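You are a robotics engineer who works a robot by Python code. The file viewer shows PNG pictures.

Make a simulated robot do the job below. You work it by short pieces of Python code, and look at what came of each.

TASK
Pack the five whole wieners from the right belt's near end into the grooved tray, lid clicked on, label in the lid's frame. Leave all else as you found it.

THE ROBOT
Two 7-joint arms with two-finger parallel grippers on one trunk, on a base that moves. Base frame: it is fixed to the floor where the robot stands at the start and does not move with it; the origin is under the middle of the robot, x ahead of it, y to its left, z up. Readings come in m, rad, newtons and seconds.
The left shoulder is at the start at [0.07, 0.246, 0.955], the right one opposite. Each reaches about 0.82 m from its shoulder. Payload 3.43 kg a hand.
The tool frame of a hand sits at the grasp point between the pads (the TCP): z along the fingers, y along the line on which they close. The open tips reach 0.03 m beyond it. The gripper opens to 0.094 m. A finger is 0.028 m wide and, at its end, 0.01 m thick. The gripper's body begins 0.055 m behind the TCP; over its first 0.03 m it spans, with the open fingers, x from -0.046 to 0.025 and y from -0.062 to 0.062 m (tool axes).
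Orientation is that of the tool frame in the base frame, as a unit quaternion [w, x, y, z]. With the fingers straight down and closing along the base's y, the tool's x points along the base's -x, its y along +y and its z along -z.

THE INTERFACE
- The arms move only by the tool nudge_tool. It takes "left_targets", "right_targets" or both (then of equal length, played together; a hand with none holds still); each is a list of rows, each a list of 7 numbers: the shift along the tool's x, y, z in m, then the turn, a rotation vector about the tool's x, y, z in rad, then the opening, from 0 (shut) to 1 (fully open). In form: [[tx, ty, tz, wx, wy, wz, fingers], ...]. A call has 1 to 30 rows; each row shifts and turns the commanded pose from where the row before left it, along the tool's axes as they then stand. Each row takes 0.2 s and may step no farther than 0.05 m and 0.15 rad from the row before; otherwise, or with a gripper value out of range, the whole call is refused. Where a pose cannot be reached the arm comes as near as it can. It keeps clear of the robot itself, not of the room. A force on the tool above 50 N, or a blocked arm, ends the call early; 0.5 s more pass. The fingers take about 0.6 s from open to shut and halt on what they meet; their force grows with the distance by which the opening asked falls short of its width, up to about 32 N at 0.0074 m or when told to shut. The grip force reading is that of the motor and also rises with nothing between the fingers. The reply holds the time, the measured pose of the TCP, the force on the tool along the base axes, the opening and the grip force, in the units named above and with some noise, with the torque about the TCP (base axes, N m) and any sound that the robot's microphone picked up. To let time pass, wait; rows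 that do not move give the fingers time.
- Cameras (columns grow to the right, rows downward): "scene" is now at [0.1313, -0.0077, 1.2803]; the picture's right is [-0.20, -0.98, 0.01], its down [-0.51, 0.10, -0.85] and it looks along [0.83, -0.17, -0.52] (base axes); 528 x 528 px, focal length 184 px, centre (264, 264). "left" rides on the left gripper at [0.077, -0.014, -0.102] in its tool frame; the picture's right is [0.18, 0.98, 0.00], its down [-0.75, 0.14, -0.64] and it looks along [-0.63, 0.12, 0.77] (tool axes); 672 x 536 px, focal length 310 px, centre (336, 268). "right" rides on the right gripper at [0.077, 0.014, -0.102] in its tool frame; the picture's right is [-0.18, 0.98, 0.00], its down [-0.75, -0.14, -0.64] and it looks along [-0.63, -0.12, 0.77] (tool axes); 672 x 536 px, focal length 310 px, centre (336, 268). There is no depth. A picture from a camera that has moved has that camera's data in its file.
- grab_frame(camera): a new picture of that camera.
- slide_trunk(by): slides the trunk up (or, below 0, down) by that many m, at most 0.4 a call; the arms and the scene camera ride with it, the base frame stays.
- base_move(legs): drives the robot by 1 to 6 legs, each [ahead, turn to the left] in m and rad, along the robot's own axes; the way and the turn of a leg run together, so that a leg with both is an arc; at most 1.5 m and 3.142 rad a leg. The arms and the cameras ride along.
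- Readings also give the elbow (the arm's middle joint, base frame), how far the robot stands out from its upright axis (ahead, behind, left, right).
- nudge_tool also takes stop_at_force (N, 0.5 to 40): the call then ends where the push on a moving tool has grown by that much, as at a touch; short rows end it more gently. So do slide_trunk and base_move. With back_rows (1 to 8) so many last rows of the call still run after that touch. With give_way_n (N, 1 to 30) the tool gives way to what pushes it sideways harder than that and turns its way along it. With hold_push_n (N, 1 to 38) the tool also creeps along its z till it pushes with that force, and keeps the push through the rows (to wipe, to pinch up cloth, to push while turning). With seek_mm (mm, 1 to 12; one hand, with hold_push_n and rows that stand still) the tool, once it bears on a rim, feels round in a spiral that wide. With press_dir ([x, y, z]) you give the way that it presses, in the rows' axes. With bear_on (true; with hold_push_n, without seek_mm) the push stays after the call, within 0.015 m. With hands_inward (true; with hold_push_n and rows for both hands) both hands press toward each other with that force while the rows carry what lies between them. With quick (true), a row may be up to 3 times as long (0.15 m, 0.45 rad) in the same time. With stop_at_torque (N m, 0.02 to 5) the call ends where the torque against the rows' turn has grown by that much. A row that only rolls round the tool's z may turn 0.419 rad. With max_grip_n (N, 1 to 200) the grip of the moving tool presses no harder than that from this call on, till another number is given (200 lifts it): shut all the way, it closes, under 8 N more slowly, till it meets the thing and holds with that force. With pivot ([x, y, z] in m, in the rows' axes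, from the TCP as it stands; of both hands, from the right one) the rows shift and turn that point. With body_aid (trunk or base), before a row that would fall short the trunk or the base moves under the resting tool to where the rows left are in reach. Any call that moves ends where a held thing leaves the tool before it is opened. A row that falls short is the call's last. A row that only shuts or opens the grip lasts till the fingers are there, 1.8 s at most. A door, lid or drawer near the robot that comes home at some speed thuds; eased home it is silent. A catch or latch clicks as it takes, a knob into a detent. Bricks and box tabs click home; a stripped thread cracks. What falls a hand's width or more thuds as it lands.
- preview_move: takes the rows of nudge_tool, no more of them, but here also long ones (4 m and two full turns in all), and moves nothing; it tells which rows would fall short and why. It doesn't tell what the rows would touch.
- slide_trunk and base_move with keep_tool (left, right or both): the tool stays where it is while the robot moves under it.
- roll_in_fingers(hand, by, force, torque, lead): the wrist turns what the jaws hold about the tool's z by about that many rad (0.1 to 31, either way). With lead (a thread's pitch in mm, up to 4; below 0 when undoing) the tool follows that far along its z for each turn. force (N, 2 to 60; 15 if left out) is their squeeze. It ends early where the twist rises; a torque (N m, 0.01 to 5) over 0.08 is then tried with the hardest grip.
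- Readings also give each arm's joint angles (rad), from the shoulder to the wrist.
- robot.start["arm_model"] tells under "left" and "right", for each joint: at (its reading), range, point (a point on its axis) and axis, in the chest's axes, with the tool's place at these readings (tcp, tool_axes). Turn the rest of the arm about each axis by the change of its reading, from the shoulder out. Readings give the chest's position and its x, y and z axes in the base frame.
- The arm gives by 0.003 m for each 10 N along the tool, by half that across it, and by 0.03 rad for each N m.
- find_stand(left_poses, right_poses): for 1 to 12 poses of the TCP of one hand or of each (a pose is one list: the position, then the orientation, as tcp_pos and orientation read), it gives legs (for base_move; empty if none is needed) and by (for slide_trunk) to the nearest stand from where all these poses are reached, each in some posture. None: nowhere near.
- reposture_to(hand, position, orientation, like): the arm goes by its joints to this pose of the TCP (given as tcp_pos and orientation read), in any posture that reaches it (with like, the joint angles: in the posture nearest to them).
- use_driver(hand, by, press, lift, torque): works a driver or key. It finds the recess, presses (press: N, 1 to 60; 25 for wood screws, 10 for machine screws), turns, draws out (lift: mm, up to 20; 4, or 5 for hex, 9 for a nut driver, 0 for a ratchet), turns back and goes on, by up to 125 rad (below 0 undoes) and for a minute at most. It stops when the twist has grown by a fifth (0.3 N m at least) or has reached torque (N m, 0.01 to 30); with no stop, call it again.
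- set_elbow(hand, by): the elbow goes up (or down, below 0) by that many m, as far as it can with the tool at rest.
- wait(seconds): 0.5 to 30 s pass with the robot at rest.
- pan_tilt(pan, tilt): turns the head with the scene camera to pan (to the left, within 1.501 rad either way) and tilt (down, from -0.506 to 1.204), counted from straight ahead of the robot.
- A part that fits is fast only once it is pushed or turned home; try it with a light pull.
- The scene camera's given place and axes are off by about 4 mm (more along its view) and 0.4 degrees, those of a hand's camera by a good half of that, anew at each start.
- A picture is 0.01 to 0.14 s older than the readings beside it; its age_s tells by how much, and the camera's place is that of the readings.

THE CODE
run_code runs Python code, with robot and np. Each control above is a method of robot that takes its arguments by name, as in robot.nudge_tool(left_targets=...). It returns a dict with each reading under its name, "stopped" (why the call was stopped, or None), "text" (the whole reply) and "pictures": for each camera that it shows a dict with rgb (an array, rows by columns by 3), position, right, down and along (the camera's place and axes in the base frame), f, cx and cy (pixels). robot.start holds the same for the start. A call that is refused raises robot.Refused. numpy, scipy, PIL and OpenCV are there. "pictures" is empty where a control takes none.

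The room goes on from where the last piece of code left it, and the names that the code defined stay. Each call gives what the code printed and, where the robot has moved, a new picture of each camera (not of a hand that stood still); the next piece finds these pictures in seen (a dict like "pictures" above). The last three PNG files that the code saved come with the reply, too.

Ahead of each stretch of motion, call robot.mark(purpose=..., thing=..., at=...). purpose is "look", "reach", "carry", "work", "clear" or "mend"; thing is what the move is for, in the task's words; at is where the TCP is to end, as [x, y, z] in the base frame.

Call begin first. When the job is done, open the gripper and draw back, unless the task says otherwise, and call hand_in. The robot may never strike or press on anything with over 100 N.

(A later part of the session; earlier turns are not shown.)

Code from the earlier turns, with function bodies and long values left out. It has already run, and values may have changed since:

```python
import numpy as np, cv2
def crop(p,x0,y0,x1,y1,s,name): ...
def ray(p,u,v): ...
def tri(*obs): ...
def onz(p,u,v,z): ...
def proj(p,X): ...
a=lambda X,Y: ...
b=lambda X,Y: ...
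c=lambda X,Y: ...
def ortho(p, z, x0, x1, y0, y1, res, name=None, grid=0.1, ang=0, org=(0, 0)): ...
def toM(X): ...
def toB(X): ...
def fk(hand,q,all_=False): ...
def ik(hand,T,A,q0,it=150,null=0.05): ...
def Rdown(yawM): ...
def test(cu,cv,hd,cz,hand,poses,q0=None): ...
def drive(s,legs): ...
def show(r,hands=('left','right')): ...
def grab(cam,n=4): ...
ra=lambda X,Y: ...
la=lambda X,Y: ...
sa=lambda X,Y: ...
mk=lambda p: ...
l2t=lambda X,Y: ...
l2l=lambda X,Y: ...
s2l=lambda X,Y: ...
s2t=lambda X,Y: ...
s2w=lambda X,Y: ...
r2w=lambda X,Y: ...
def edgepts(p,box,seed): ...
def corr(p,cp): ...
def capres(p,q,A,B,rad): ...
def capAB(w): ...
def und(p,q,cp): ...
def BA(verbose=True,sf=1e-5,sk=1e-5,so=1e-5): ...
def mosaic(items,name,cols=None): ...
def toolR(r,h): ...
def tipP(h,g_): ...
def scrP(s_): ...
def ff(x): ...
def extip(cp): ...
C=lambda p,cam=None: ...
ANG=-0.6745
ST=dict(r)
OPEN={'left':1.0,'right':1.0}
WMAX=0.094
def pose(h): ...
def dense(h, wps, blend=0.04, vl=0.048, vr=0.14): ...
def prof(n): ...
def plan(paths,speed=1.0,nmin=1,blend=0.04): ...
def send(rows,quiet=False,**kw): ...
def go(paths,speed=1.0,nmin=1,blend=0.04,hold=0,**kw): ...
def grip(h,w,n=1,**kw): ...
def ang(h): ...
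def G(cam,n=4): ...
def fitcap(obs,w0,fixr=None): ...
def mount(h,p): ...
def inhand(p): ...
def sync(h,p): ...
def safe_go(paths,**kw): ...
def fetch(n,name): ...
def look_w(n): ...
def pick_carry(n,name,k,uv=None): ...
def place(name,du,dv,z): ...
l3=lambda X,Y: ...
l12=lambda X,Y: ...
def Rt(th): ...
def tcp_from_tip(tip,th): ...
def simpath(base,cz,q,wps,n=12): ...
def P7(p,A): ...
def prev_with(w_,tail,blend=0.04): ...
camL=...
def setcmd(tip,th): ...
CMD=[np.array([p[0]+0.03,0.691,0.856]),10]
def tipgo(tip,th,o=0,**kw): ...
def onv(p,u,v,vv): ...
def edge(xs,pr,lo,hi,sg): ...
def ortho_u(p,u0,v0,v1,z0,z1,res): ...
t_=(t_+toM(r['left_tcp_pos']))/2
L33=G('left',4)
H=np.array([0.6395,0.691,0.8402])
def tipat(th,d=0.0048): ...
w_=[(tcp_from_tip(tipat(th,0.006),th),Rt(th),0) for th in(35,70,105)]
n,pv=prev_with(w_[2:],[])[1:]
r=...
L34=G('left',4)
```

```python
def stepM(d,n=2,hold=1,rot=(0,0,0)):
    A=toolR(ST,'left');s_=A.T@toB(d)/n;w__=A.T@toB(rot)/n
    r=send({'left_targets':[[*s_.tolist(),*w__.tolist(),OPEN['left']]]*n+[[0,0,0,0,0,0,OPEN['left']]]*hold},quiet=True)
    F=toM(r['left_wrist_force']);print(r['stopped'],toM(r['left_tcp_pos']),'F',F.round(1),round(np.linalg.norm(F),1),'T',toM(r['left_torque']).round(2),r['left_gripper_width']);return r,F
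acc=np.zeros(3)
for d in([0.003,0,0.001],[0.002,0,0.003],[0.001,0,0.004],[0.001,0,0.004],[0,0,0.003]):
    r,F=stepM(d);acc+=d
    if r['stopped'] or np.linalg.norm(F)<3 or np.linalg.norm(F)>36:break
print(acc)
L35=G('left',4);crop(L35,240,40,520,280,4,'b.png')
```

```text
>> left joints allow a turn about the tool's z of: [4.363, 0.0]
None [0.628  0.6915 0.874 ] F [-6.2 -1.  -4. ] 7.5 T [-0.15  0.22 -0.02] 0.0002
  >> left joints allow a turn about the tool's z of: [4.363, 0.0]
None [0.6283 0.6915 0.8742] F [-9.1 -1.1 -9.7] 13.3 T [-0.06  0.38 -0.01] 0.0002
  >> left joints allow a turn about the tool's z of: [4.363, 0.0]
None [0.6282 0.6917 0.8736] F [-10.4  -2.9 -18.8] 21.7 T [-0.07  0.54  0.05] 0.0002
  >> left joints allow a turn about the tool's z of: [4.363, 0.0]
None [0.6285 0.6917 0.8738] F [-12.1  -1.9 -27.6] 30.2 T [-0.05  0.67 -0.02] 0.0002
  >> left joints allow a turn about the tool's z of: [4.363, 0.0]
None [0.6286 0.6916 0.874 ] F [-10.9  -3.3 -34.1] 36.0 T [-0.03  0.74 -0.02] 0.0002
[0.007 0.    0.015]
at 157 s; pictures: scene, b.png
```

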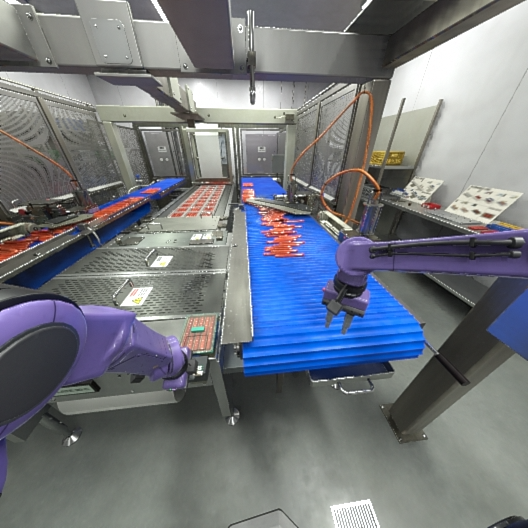

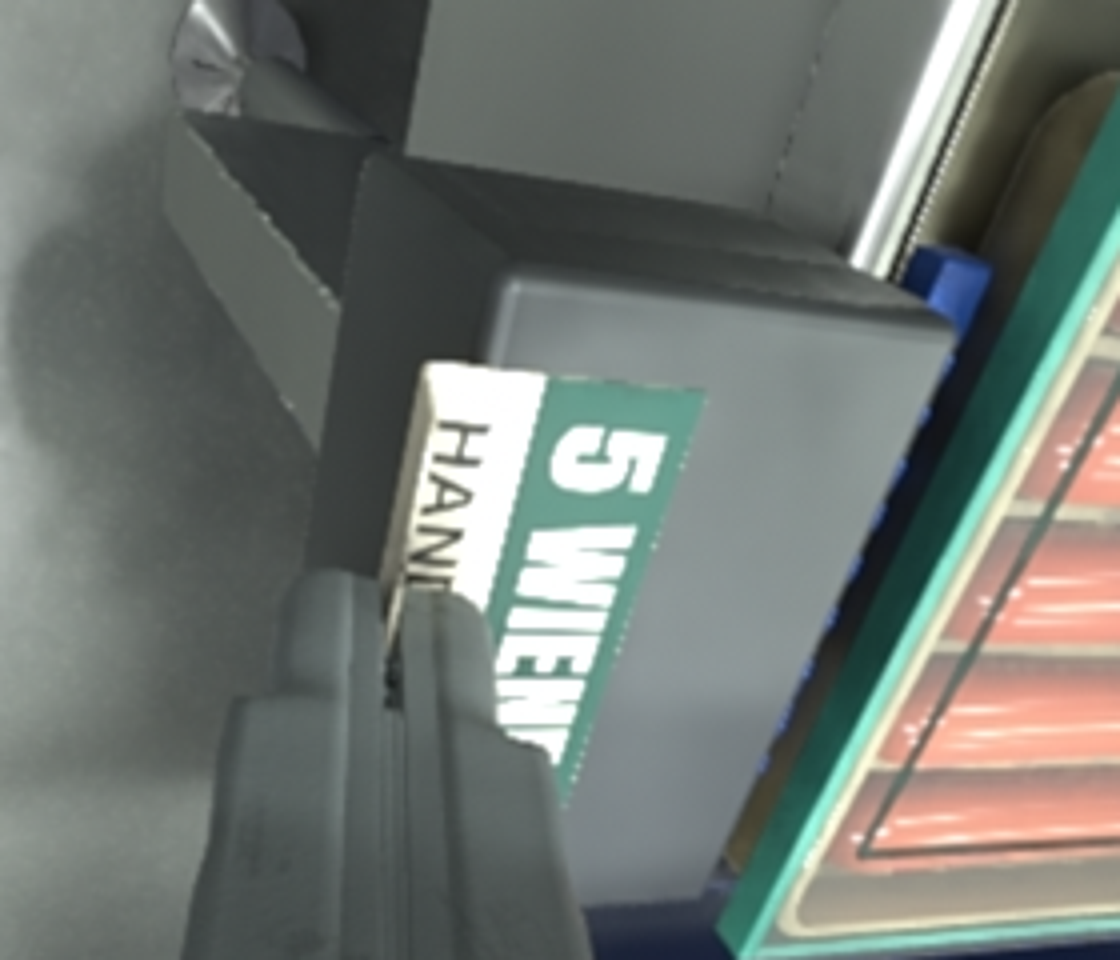

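```python
r=robot.wait(seconds=4);ST.update(r);F=toM(r['left_wrist_force']);print(F,r.get('heard'))
if np.linalg.norm(F)>10:
    for d in([-0.002,0,0.0025],[-0.001,0,0.0015],[0,0,0.001]):
        r,F=stepM(d);acc+=d
        if r['stopped'] or np.linalg.norm(F)<3 or np.linalg.norm(F)>45:break
    r=robot.wait(seconds=1.5);ST.update(r);F=toM(r['left_wrist_force']);print(F,r.get('heard'),r['stopped'])
print(acc)
```

```text
[-11.4171  -3.4955 -30.6   ] None
  >> left joints allow a turn about the tool's z of: [4.363, 0.0]
None [0.6284 0.6912 0.8741] F [ -7.8  -4.6 -38.4] 39.5 T [-0.12  0.7   0.01] 0.0007
  >> left joints allow a turn about the tool's z of: [4.363, 0.0]
None [0.6283 0.6917 0.8756] F [ -5.8  -1.9 -39.5] 40.0 T [-0.12  0.65  0.01] 0.0007
  >> left joints allow a turn about the tool's z of: [4.363, 0.0]
None [0.6274 0.69   0.8765] F [ -6.   -1.5 -42.7] 43.1 T [-0.16  0.68  0.  ] 0.0008
[ 0.203  -0.0938  0.7   ] None None
[0.004 0.    0.02 ]
at 164 s; pictures: scene, right, left
```

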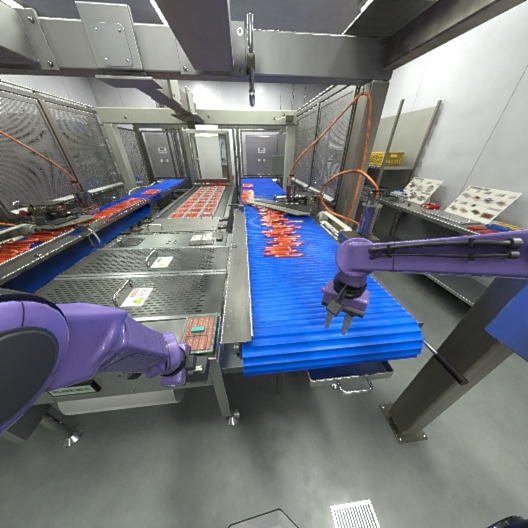

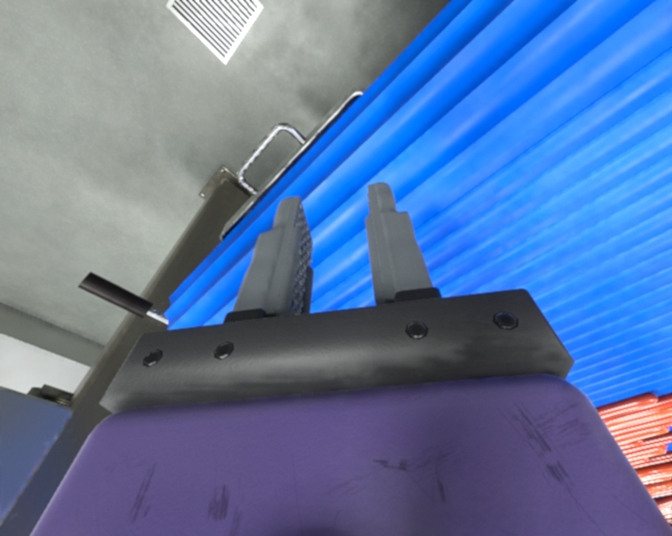

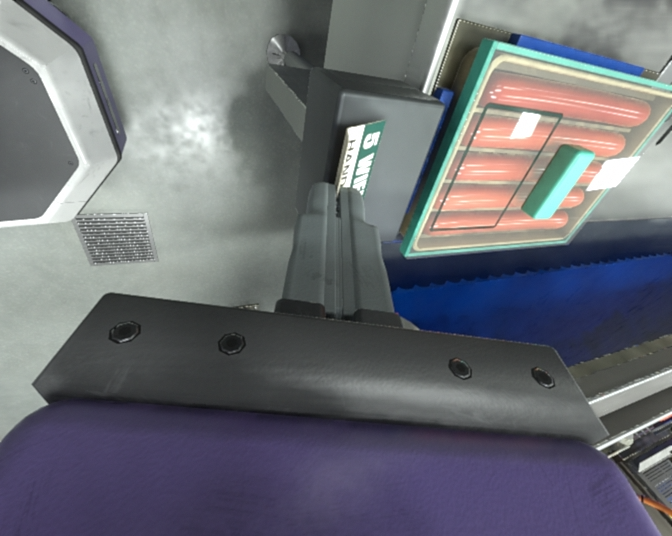

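```python
show(ST,['left'])
L36=G('left',6);print(sync('left',L36),ang('left'));crop(L36,300,100,420,230,8,'b.png')
S7=G('scene',6);crop(S7,150,305,240,420,8,'a.png')
```

```text
t 164.3 stopped: None
  left M [0.6299 0.6911 0.8982] F [0.1, -0.2, 0.7] T [0.02, 0.0, 0.02] w 0.0 g 30.6 q [2.581, -0.3, 0.124, 2.063, -2.47, 0.204, 1.028] elb [0.38 0.67 1.35]
   heard snap
[0.6294 0.6892 0.8964] (89.67, array([ 0.338 , -0.0037, -0.9411]))
at 164 s; pictures: b.png, a.png
```

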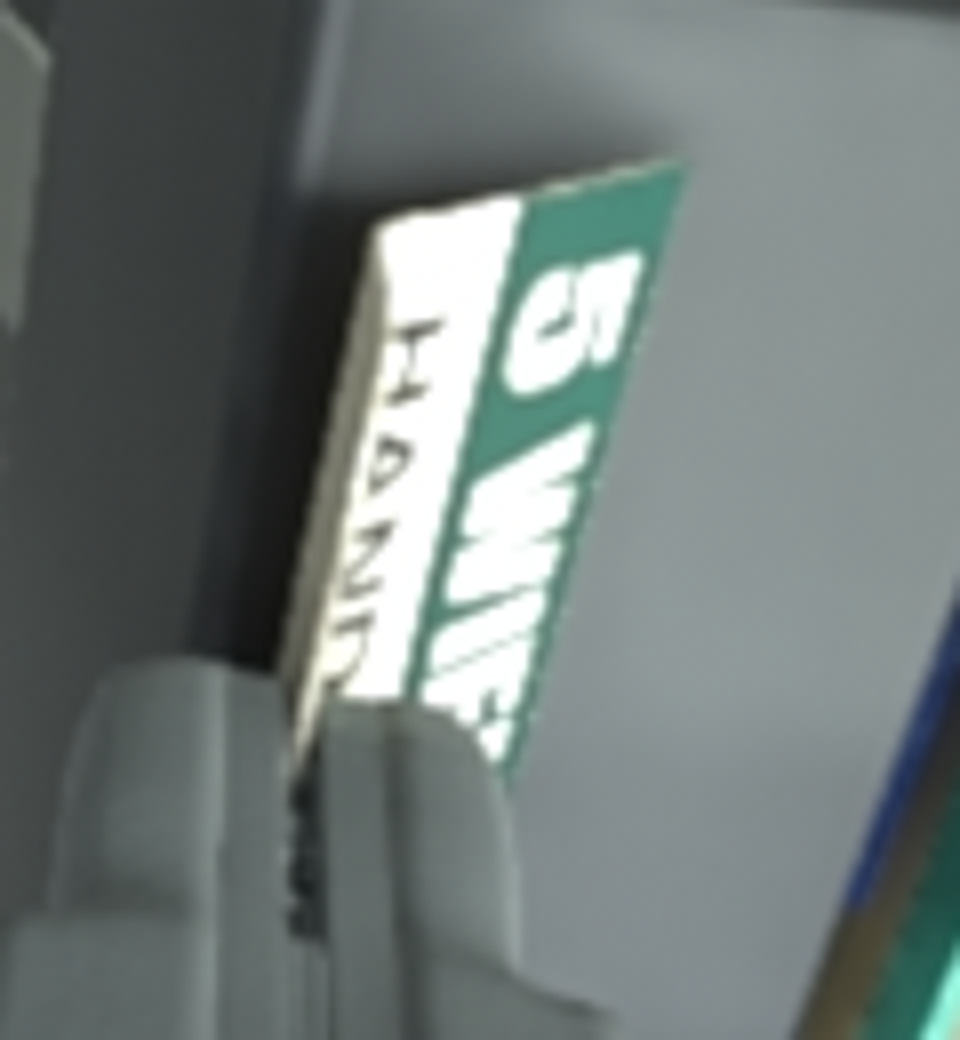

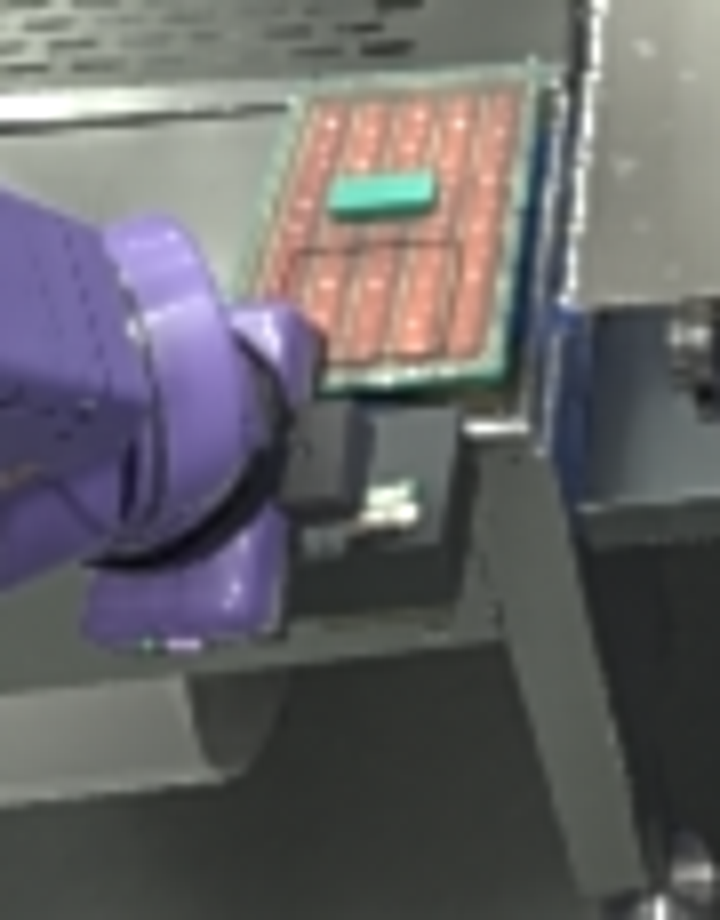

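```python
print(r['text'][-200:], r.get('heard'))
ST.pop('heard',None)
def tool_on_x(u,v,x):
    o,d=ray(camL,u,v);return o+d*(x-o[0])/d[0]
pts={'near':(385,285),'hinge':(376,228),'green':(526,195),'far':(689,158)}
for x in(0.033,0.035,0.037):
    Q={n:tool_on_x(300+X/8,100+Y/8,x) for n,(X,Y) in pts.items()}
    A=toolR(ST,'left');T=np.array(ST['left_tcp_pos'])
    print(x,{n:q.round(4).tolist() for n,q in Q.items()},np.linalg.norm(Q['far']-Q['hinge']),np.linalg.norm(Q['far']-Q['green']),[toM(T+A@q) for q in Q.values()])
# the same for the stuck label (known place)
for nm,p_,pp in(('L34',L34,{'hinge':(424,365),'green':(548,378),'far':(702,388)}),):
    print({n:onv(p_,240+X/4,40+Y/4,0.7258) for n,(X,Y) in pp.items()})
    print({n:toM(onz(C(p_),240+X/4,40+Y/4,0.8403)) for n,(X,Y) in pp.items()})
ortho(C(L36),0.8425,0.69,0.93,0.60,0.80,0.00022,'a.png',ang=ANG,grid=0.02)
```

```text
nds out: [0.519, 0.272, 0.314, 0.444]
chest position: [0.4271, 0.2891, 1.1359]
chest axes: [[0.8343, -0.5512, 0.0018], [0.5512, 0.8343, 0.0007], [-0.0019, 0.0004, 1.0]]
head pan, tilt: [-0.202, 0.559] None
0.033 {'near': [0.033, 0.0005, 0.0362], 'hinge': [0.033, 0.0004, 0.046], 'green': [0.033, 0.0098, 0.0587], 'far': [0.033, 0.0219, 0.0755]} 0.03652579490934756 0.020673810722640802 [array([0.6423, 0.722 , 0.8624]), array([0.6455, 0.722 , 0.8531]), array([0.6586, 0.7219, 0.8443]), array([0.6757, 0.7218, 0.8327])]
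0.035 {'near': [0.035, -0.0001, 0.0293], 'hinge': [0.035, -0.0003, 0.0386], 'green': [0.035, 0.0086, 0.0507], 'far': [0.035, 0.0202, 0.0665]} 0.03462533214018701 0.01959813782701833 [array([0.6394, 0.7241, 0.8687]), array([0.6423, 0.724 , 0.8599]), array([0.6548, 0.724 , 0.8515]), array([0.671 , 0.7238, 0.8405])]
0.037 {'near': [0.037, -0.0008, 0.0224], 'hinge': [0.037, -0.0009, 0.0311], 'green': [0.037, 0.0075, 0.0426], 'far': [0.037, 0.0184, 0.0576]} 0.03272486937102646 0.018522464931395824 [array([0.6364, 0.7261, 0.875 ]), array([0.6392, 0.7261, 0.8667]), array([0.651 , 0.726 , 0.8588]), array([0.6663, 0.7259, 0.8483])]
{'hinge': array([0.6377, 0.7258, 0.8414]), 'green': array([0.6516, 0.7258, 0.8421]), 'far': array([0.6715, 0.7258, 0.841 ])}
{'hinge': array([0.6382, 0.7255, 0.8403]), 'green': array([0.6526, 0.7252, 0.8403]), 'far': array([0.6721, 0.7256, 0.8403])}
at 164 s; pictures: a.png
```

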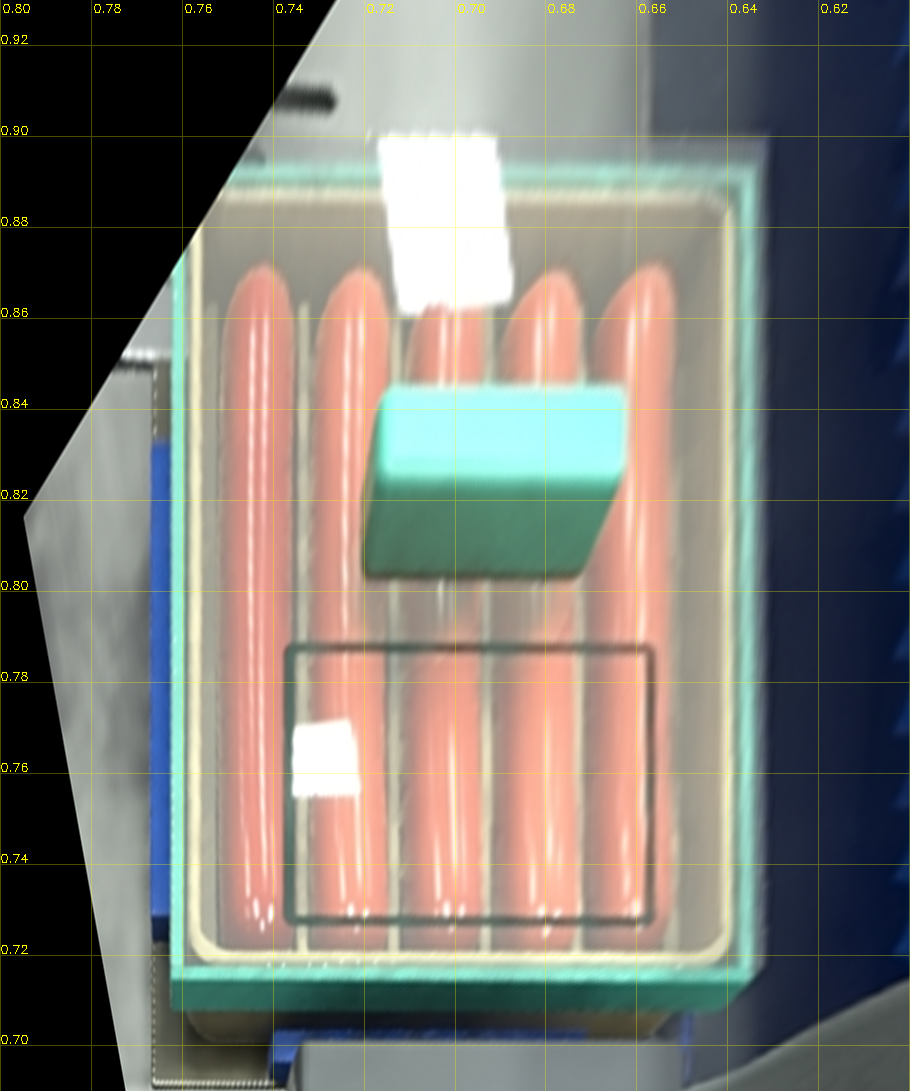

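```python
sync('left',L36)
robot.mark(purpose='carry',thing='label',at=toB(tcp_from_tip([0.7453,0.6965,0.849],60)).tolist())
w_=[(tcp_from_tip([0.645,0.690,0.886],68),Rt(68),0),(tcp_from_tip([0.74,0.696,0.884],60),Rt(60),0),(tcp_from_tip([0.7483,0.6963,0.870],60),Rt(60),0)]
n,pv=prev_with(w_,[(tcp_from_tip([0.745,0.6963,0.848],60),Rt(60)),(tcp_from_tip([0.78,0.72,0.848],60),Rt(60)),(tcp_from_tip([0.78,0.67,0.848],60),Rt(60))],blend=0.012)[1:];print(n,pv)
if 'every row' in pv:
    r=go({'left':w_},speed=0.5,blend=0.012)
    L37=G('left',6);print(sync('left',L37),ang('left'),toM(C(L37)['position']));crop(L37,260,70,460,270,5,'b.png')
    ortho(C(L37),0.843,0.70,0.84,0.62,0.78,0.00015,'a.png',ang=ANG,grid=0.01)
```

```text
5 every row is in reach
t 166.2 stopped: None
  left M [0.7337 0.7008 0.8954] F [-0.3, -0.3, -0.1] T [-0.01, 0.02, -0.02] w 0.0 g 30.2 q [2.379, -0.264, 0.052, 1.756, -2.494, 0.12, 1.059] elb [0.42 0.69 1.32]
  >> left joints allow a turn about the tool's z of: [4.363, -0.698]
[0.734  0.6989 0.8952] (90.23, array([ 0.4999,  0.0012, -0.8661])) [0.6749 0.7701 0.9728]
at 166 s; pictures: scene, left, b.png, a.png
```

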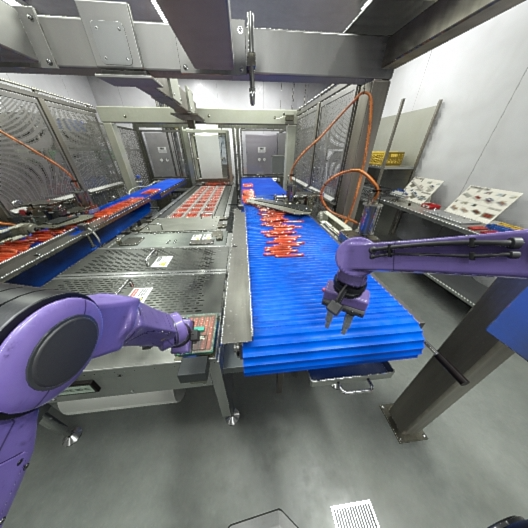

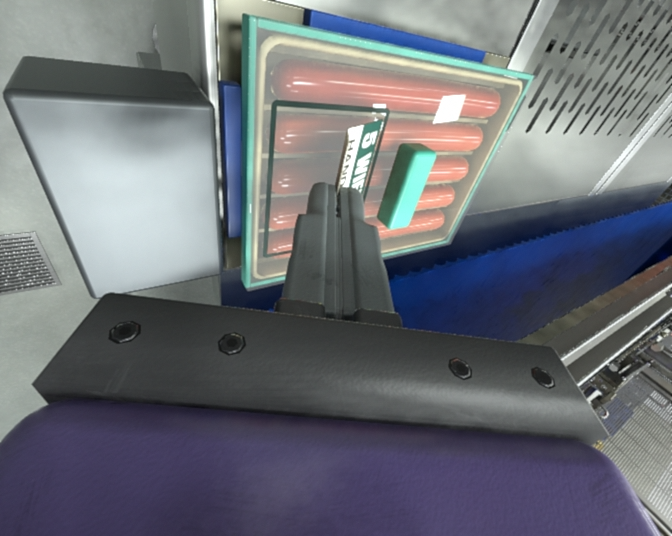

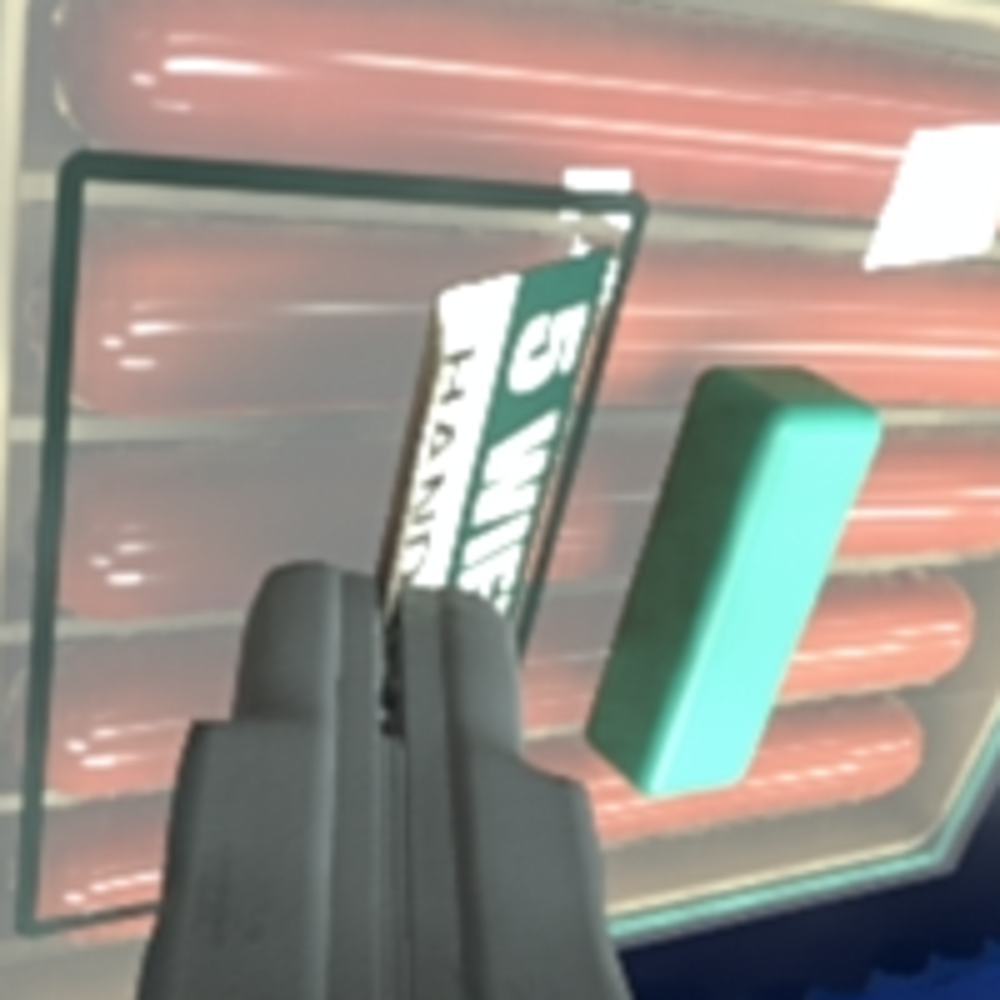

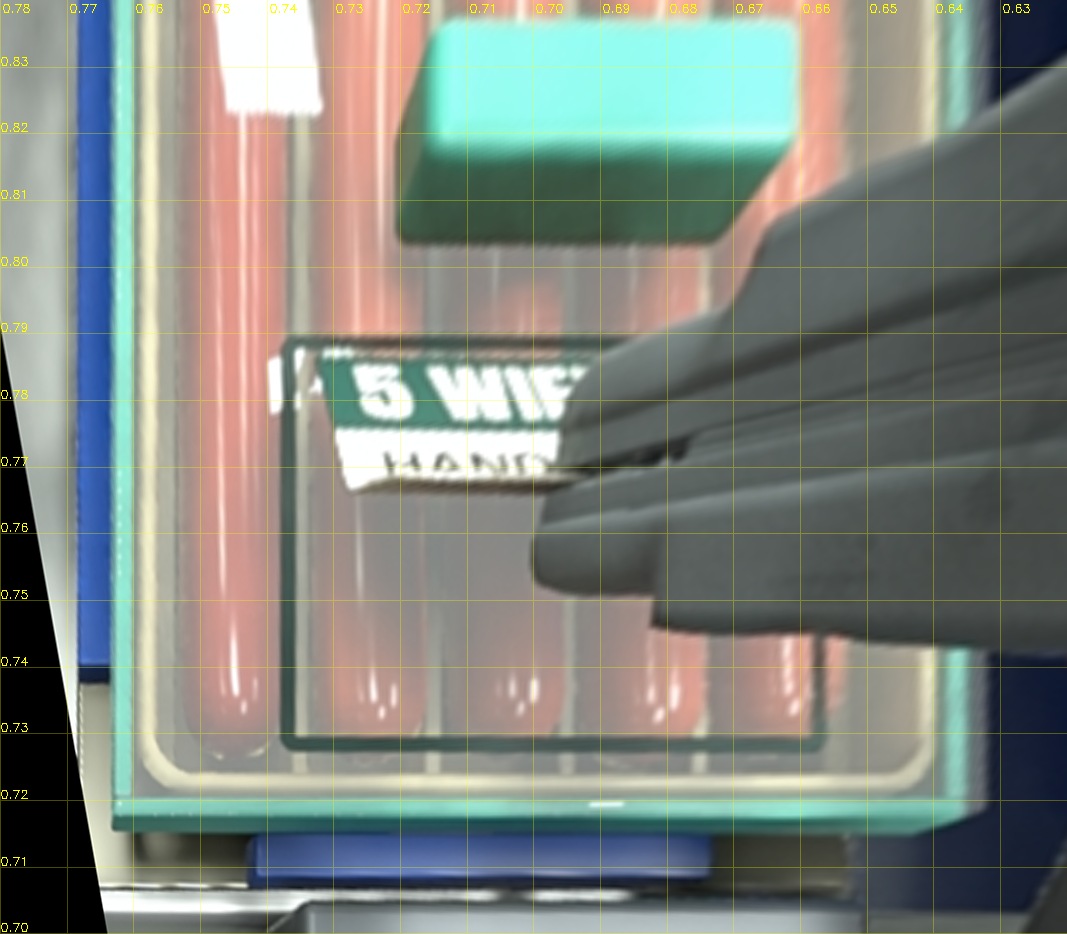

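```python
def tcp_h(h,th):
    t=np.radians(th);return np.array(h)-0.0367*np.array([np.cos(t),0,-np.sin(t)])
w_=[(tcp_h([0.7532,0.697,0.8585],61),Rt(61),0),(tcp_h([0.7512,0.697,0.852],63),Rt(63),0)]
r=go({'left':w_},speed=0.15,blend=0.002)
L38=G('left',4);print(sync('left',L38),ang('left'),toM(C(L38)['position']),toM(np.array(ST['left_tcp_pos'])+0.0367*toolR(ST,'left')[:,2]))
ortho(C(L38),0.843,0.70,0.84,0.62,0.78,0.00015,'a.png',ang=ANG,grid=0.01)
```

```text
t 167.6 stopped: None
  left M [0.7358 0.6973 0.8833] F [0.4, -0.2, 0.4] T [0.0, 0.01, 0.04] w 0.0 g 30.2 q [2.34, -0.311, 0.017, 1.707, -2.501, 0.199, 1.058] elb [0.43 0.68 1.3 ]
  >> left joints allow a turn about the tool's z of: [4.363, -0.175]
[0.7355 0.6966 0.8839] (89.84, array([ 0.4587,  0.0017, -0.8886])) [0.6805 0.7679 0.9645] [0.7524 0.6967 0.8513]
at 168 s; pictures: scene, left, a.png
```

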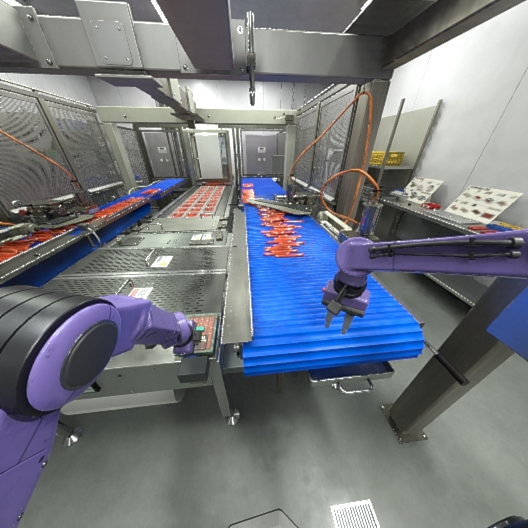

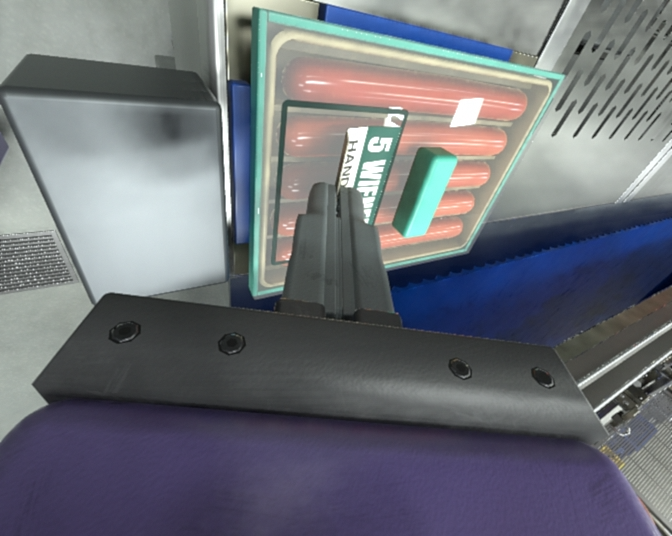

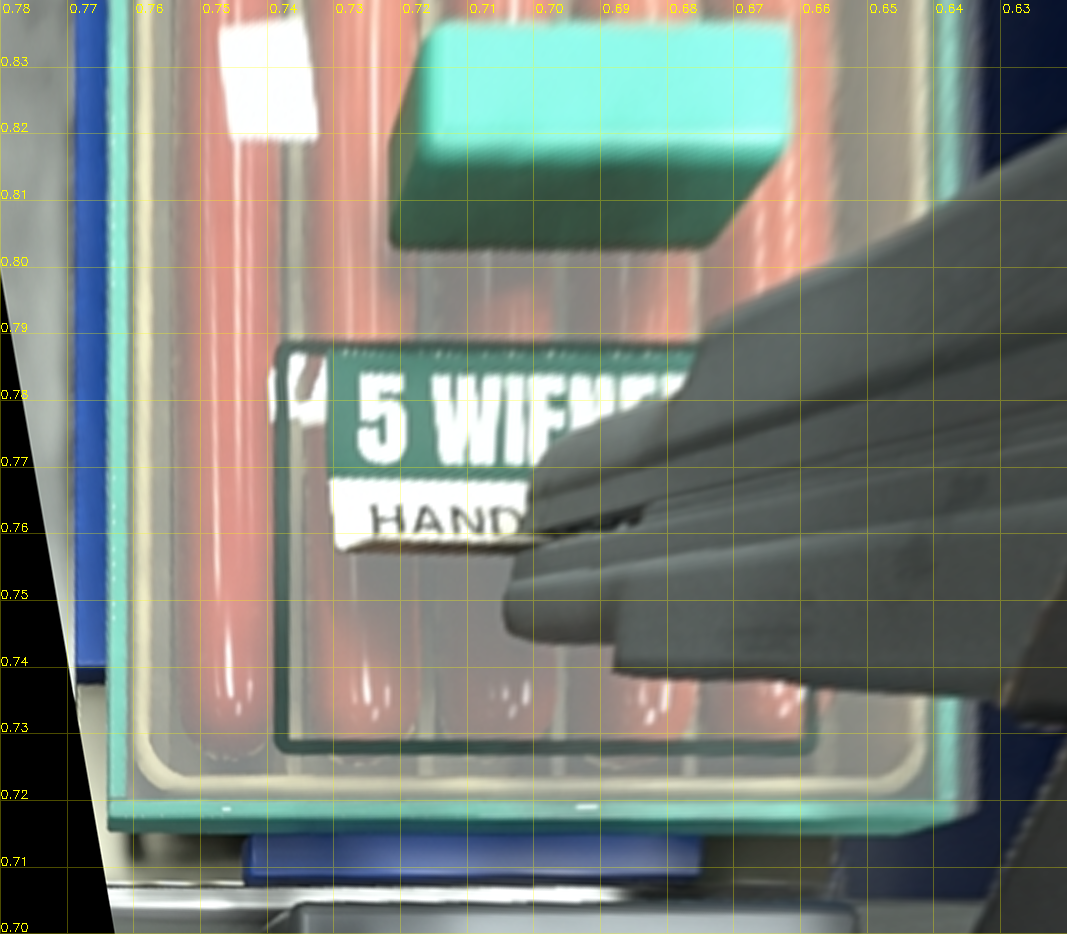

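```python
p=toM(ST['left_tcp_pos'])
r=go({'left':[(p+[-0.0048,0.0018,0.001],Rt(63),0)]},speed=0.08,stop_at_force=3)
L39=G('left',4);print(sync('left',L39),ang('left'),toM(C(L39)['position']))
ortho(C(L39),0.843,0.70,0.84,0.62,0.78,0.00015,'a.png',ang=ANG,grid=0.01)
```

```text
t 168.8 stopped: None
  left M [0.7302 0.6994 0.8842] F [-0.6, 0.5, 0.9] T [0.01, 0.01, -0.01] w 0.0 g 30.5 q [2.353, -0.293, 0.023, 1.726, -2.503, 0.202, 1.042] elb [0.43 0.68 1.31]
  >> left joints allow a turn about the tool's z of: [4.363, -0.175]
[0.7285 0.6995 0.8854] (89.79, array([ 0.4482, -0.0057, -0.8939])) [0.6745 0.7715 0.966 ]
at 169 s; pictures: scene, left, a.png
```

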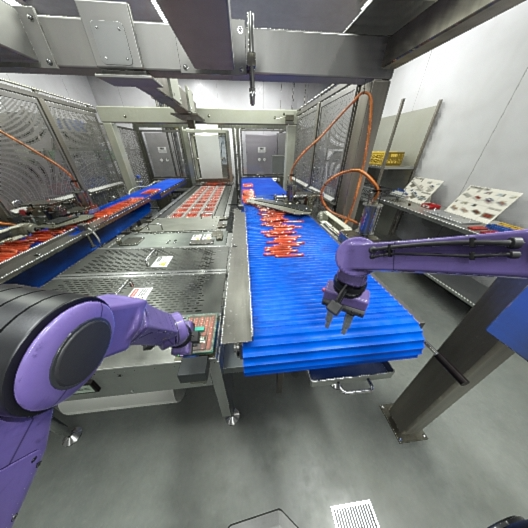

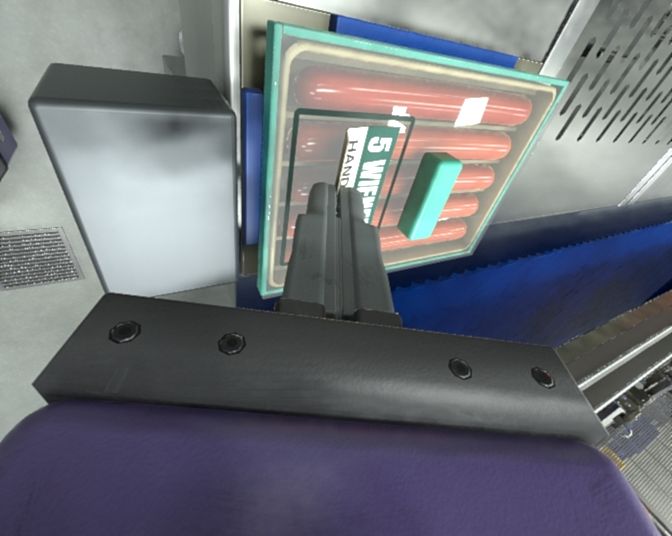

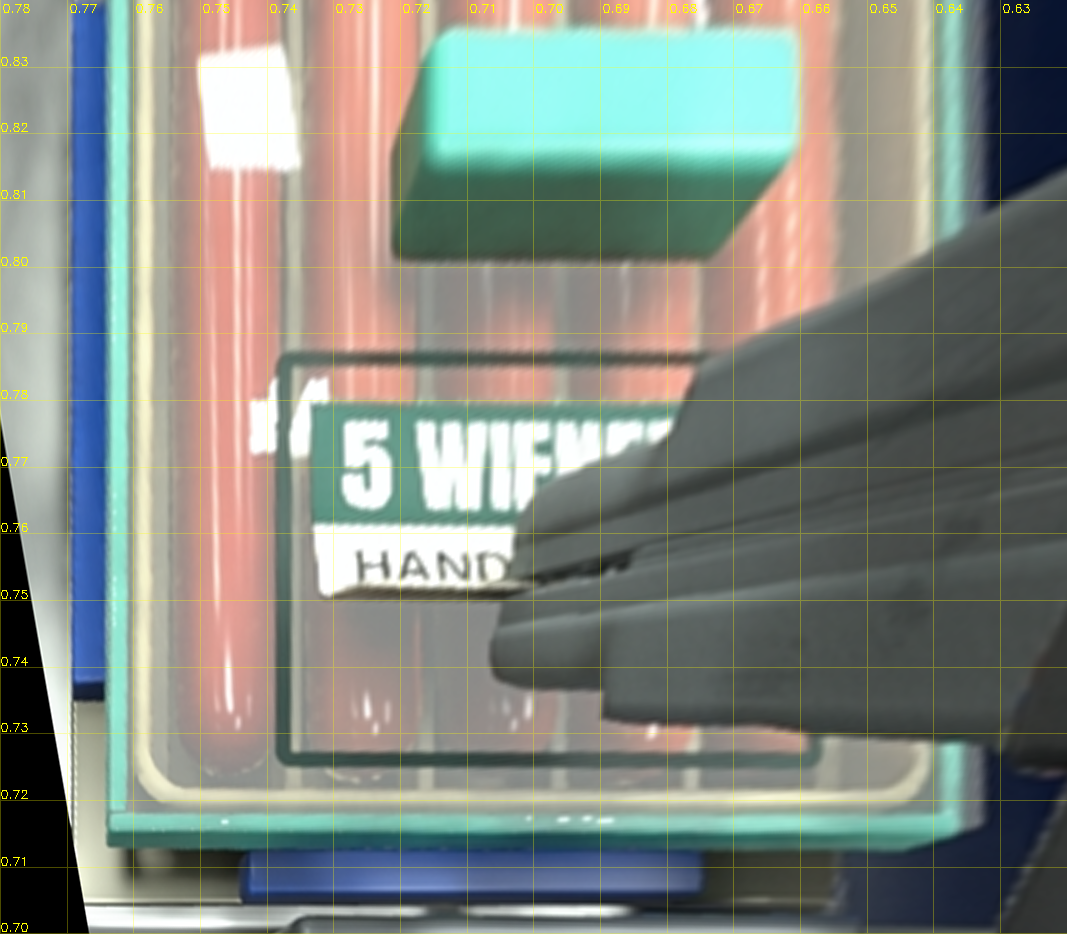

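```python
p=toM(ST['left_tcp_pos'])
r=go({'left':[(p+[0.0004,-0.0005,-0.0095],toolR(ST,'left'),0)]},speed=0.07,stop_at_force=6,hold=2)
print(toM(r['left_wrist_force']))
L40=G('left',4);print(sync('left',L40),ang('left'),toM(C(L40)['position']))
ortho(C(L40),0.843,0.70,0.84,0.62,0.78,0.00015,'a.png',ang=ANG,grid=0.01)
```

```text
t 170.7 stopped: stopped in row 7 (left hand): the force on the tool changed by as much as was asked; the commanded pose now lies on the row's line, as far along as the tool got
  left M [0.7302 0.7007 0.8786] F [-0.7, 0.4, -0.7] T [-0.01, 0.04, 0.01] w 0.0 g 30.4 q [2.335, -0.286, 0.028, 1.721, -2.491, 0.18, 1.037] elb [0.43 0.68 1.31]
  >> left joints allow a turn about the tool's z of: [4.363, -0.349]
  >> stopped in row 7 (left hand): the force on the tool changed by as much as was asked; the commanded pose now lies on the row's line, as far along as the tool got
[-0.7965 -0.1247 -0.7   ]
[0.7315 0.6989 0.8796] (89.89, array([ 0.4554, -0.0032, -0.8903])) [0.6768 0.7707 0.9599]
at 171 s; pictures: scene, left, a.png
```

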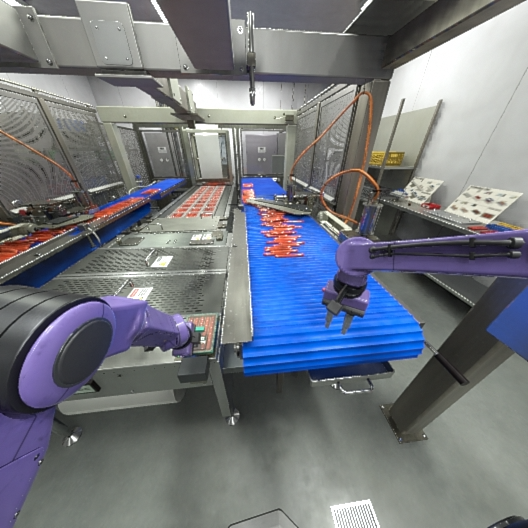

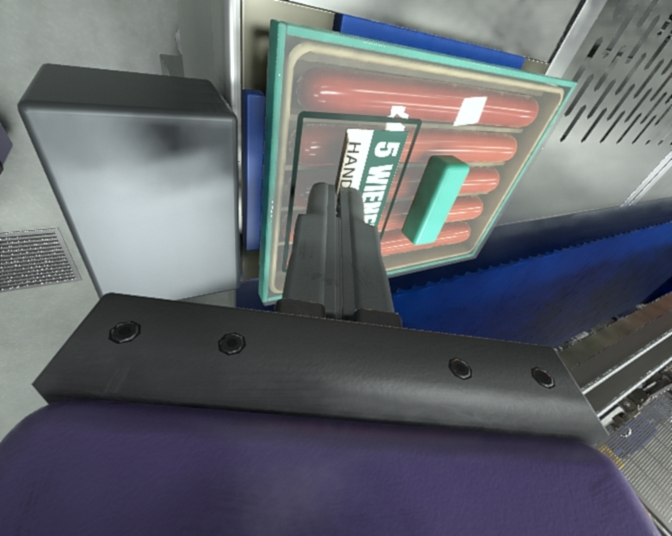

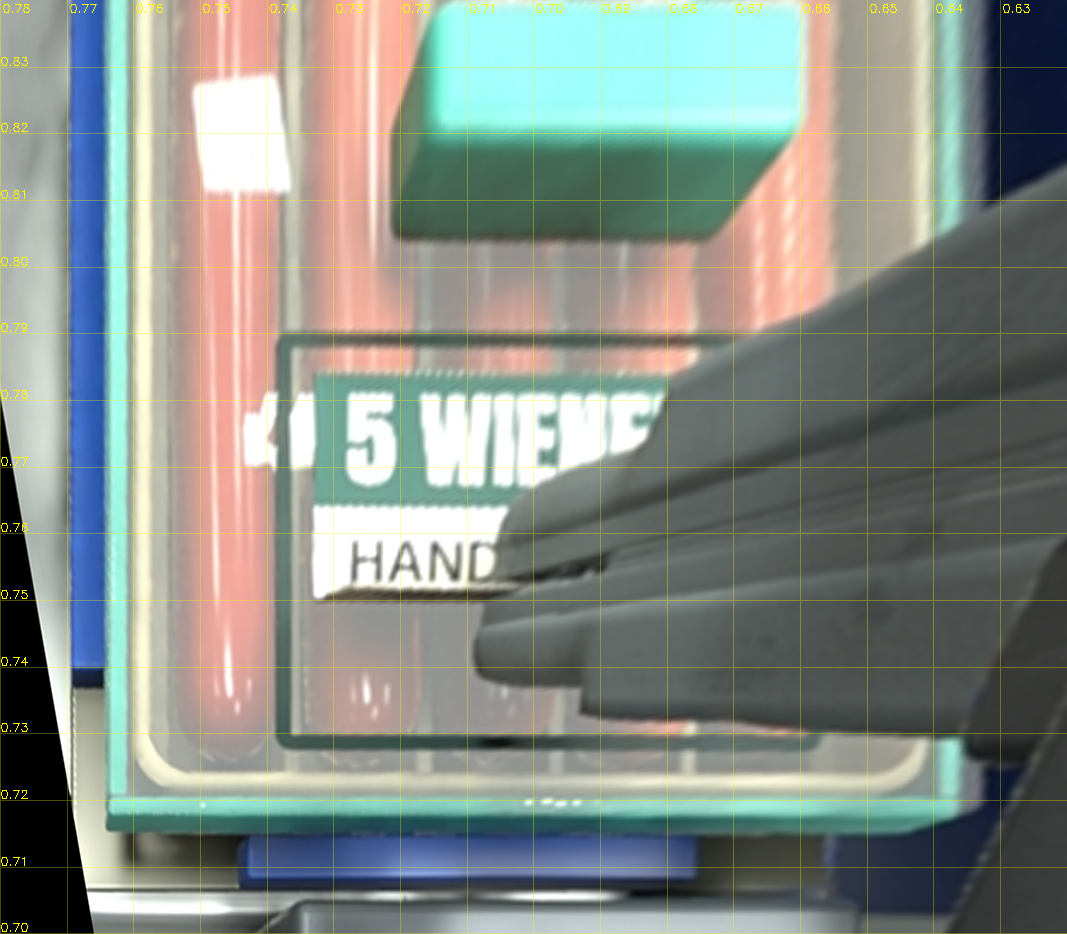

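```python
robot.mark(purpose='work',thing='label',at=list(map(float,ST['left_tcp_pos'])))
r,F=stepM([0,0,-0.002],n=1,hold=2)
robot.mark(purpose='clear',thing='label',at=toB(toM(ST['left_tcp_pos'])+[-0.003,0,0.014]).tolist())
A=toolR(ST,'left');up=A.T@[0,0,1.]
o=0.014/WMAX
r=send({'left_targets':[[*(up*0.001).tolist(),0,0,0,o],[*(up*0.002).tolist(),0,0,0,o],[0,0,0,0,0,0,o]]})
L41=G('left',2);ortho(C(L41),0.843,0.70,0.84,0.62,0.78,0.0002,'b.png',ang=ANG,grid=0.01)
r,F=stepM([-0.003,0,0.013],n=3,hold=0)
L42=G('left',4);print(sync('left',L42),ang('left'),toM(C(L42)['position']))
ortho(C(L42),0.843,0.70,0.84,0.62,0.78,0.00015,'a.png',ang=ANG,grid=0.01)
```

```text
>> left joints allow a turn about the tool's z of: [4.363, -0.349]
None [0.7306 0.7007 0.8785] F [-2.2  0.2  4.1] 4.6 T [-0.04  0.   -0.04] 0.0
t 172.3 stopped: None
  left M [0.7325 0.7008 0.8795] F [0.9, -0.4, -0.3] T [0.01, -0.01, 0.05] w 0.0142 g 0.2 q [2.335, -0.284, 0.026, 1.719, -2.489, 0.182, 1.033] elb [0.43 0.69 1.31]
  >> left joints allow a turn about the tool's z of: [4.363, -0.349]
  >> left joints allow a turn about the tool's z of: [4.363, -0.175]
None [0.7281 0.6991 0.8927] F [-1.  -0.2 -0.1] 1.0 T [ 0.01 -0.01 -0.01] 0.0142
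[0.728  0.6986 0.8927] (89.72, array([ 0.4564, -0.0073, -0.8897])) [0.6734 0.7707 0.9727]
at 173 s; pictures: scene, left, b.png, a.png
```

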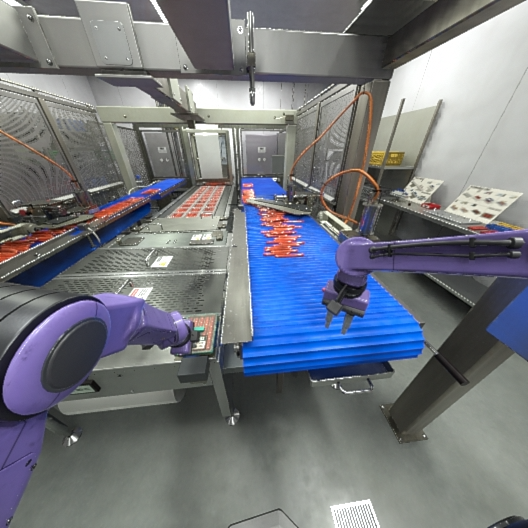

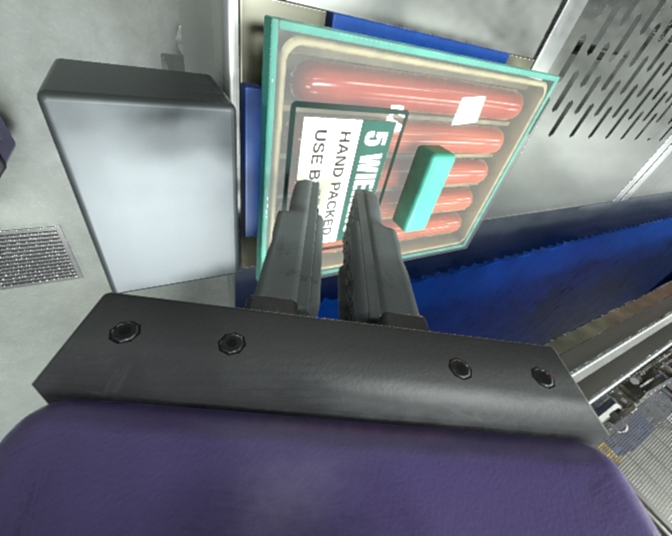

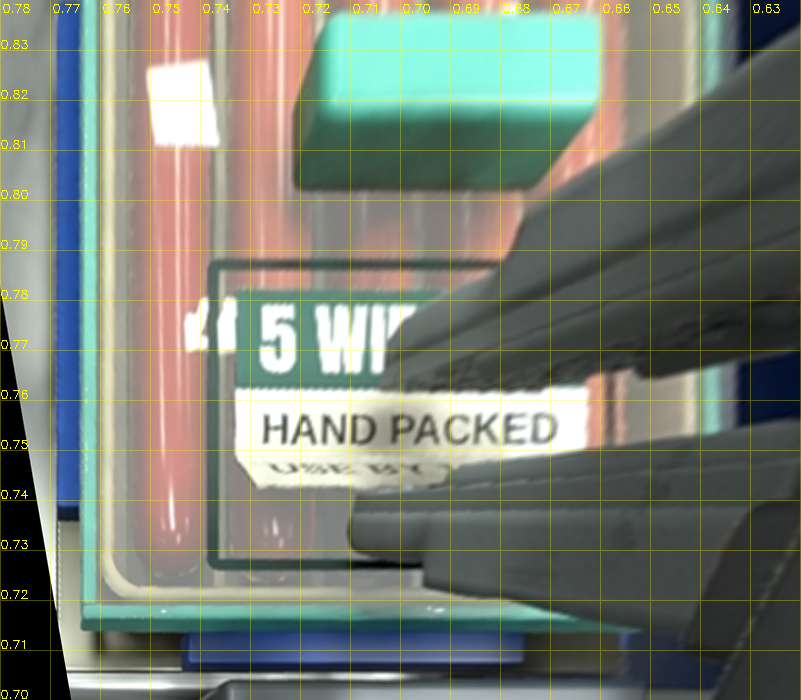

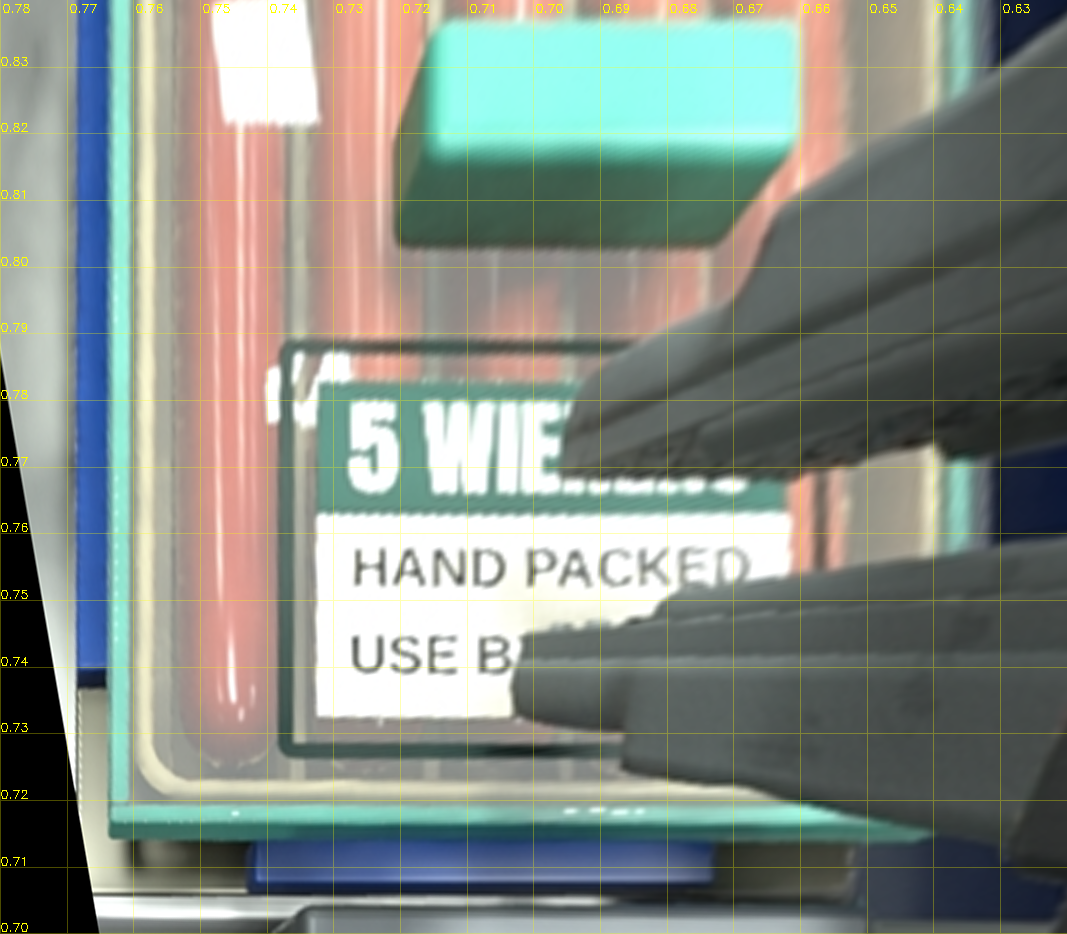

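```python
robot.mark(purpose='work',thing='label',at=toB([0.7514,0.6975,0.874]).tolist())
r=go({'left':[([0.7514,0.6975,0.881],Rt(63),0)]},speed=0.35)
A=toolR(ST,'left');dn=(A.T@[0,0,-1.]).tolist()
r=send({'left_targets':[[0,0,0,0,0,0,0]]*6},hold_push_n=7,press_dir=dn)
print(toM(r['left_wrist_force']),toM(r['left_torque']))
L43=G('left',4);print(sync('left',L43),ang('left'))
ortho(C(L43),0.843,0.70,0.84,0.62,0.78,0.00015,'a.png',ang=ANG,grid=0.01)
```

```text
t 174.7 stopped: None
  left M [0.7534 0.6995 0.8812] F [-0.4, -0.4, 0.0] T [-0.03, 0.01, -0.02] w 0.0002 g 25.1 q [2.286, -0.344, -0.037, 1.618, -2.482, 0.265, 1.042] elb [0.43 0.67 1.29]
  >> left joints allow a turn about the tool's z of: [4.363, 0.0]
t 176.0 stopped: None
  left M [0.7536 0.6981 0.8739] F [-1.1, 2.0, 7.0] T [-0.02, 0.03, 0.02] w 0.0002 g 24.6 q [2.267, -0.339, -0.033, 1.611, -2.471, 0.246, 1.033] elb [0.44 0.67 1.29]
  >> left joints allow a turn about the tool's z of: [4.363, 0.0]
[-2.1081  0.8751  7.    ] [-0.0344  0.0109  0.02  ]
[0.7529 0.6977 0.8758] (90.24, array([ 0.4587,  0.0049, -0.8886]))
at 176 s; pictures: scene, left, a.png
```

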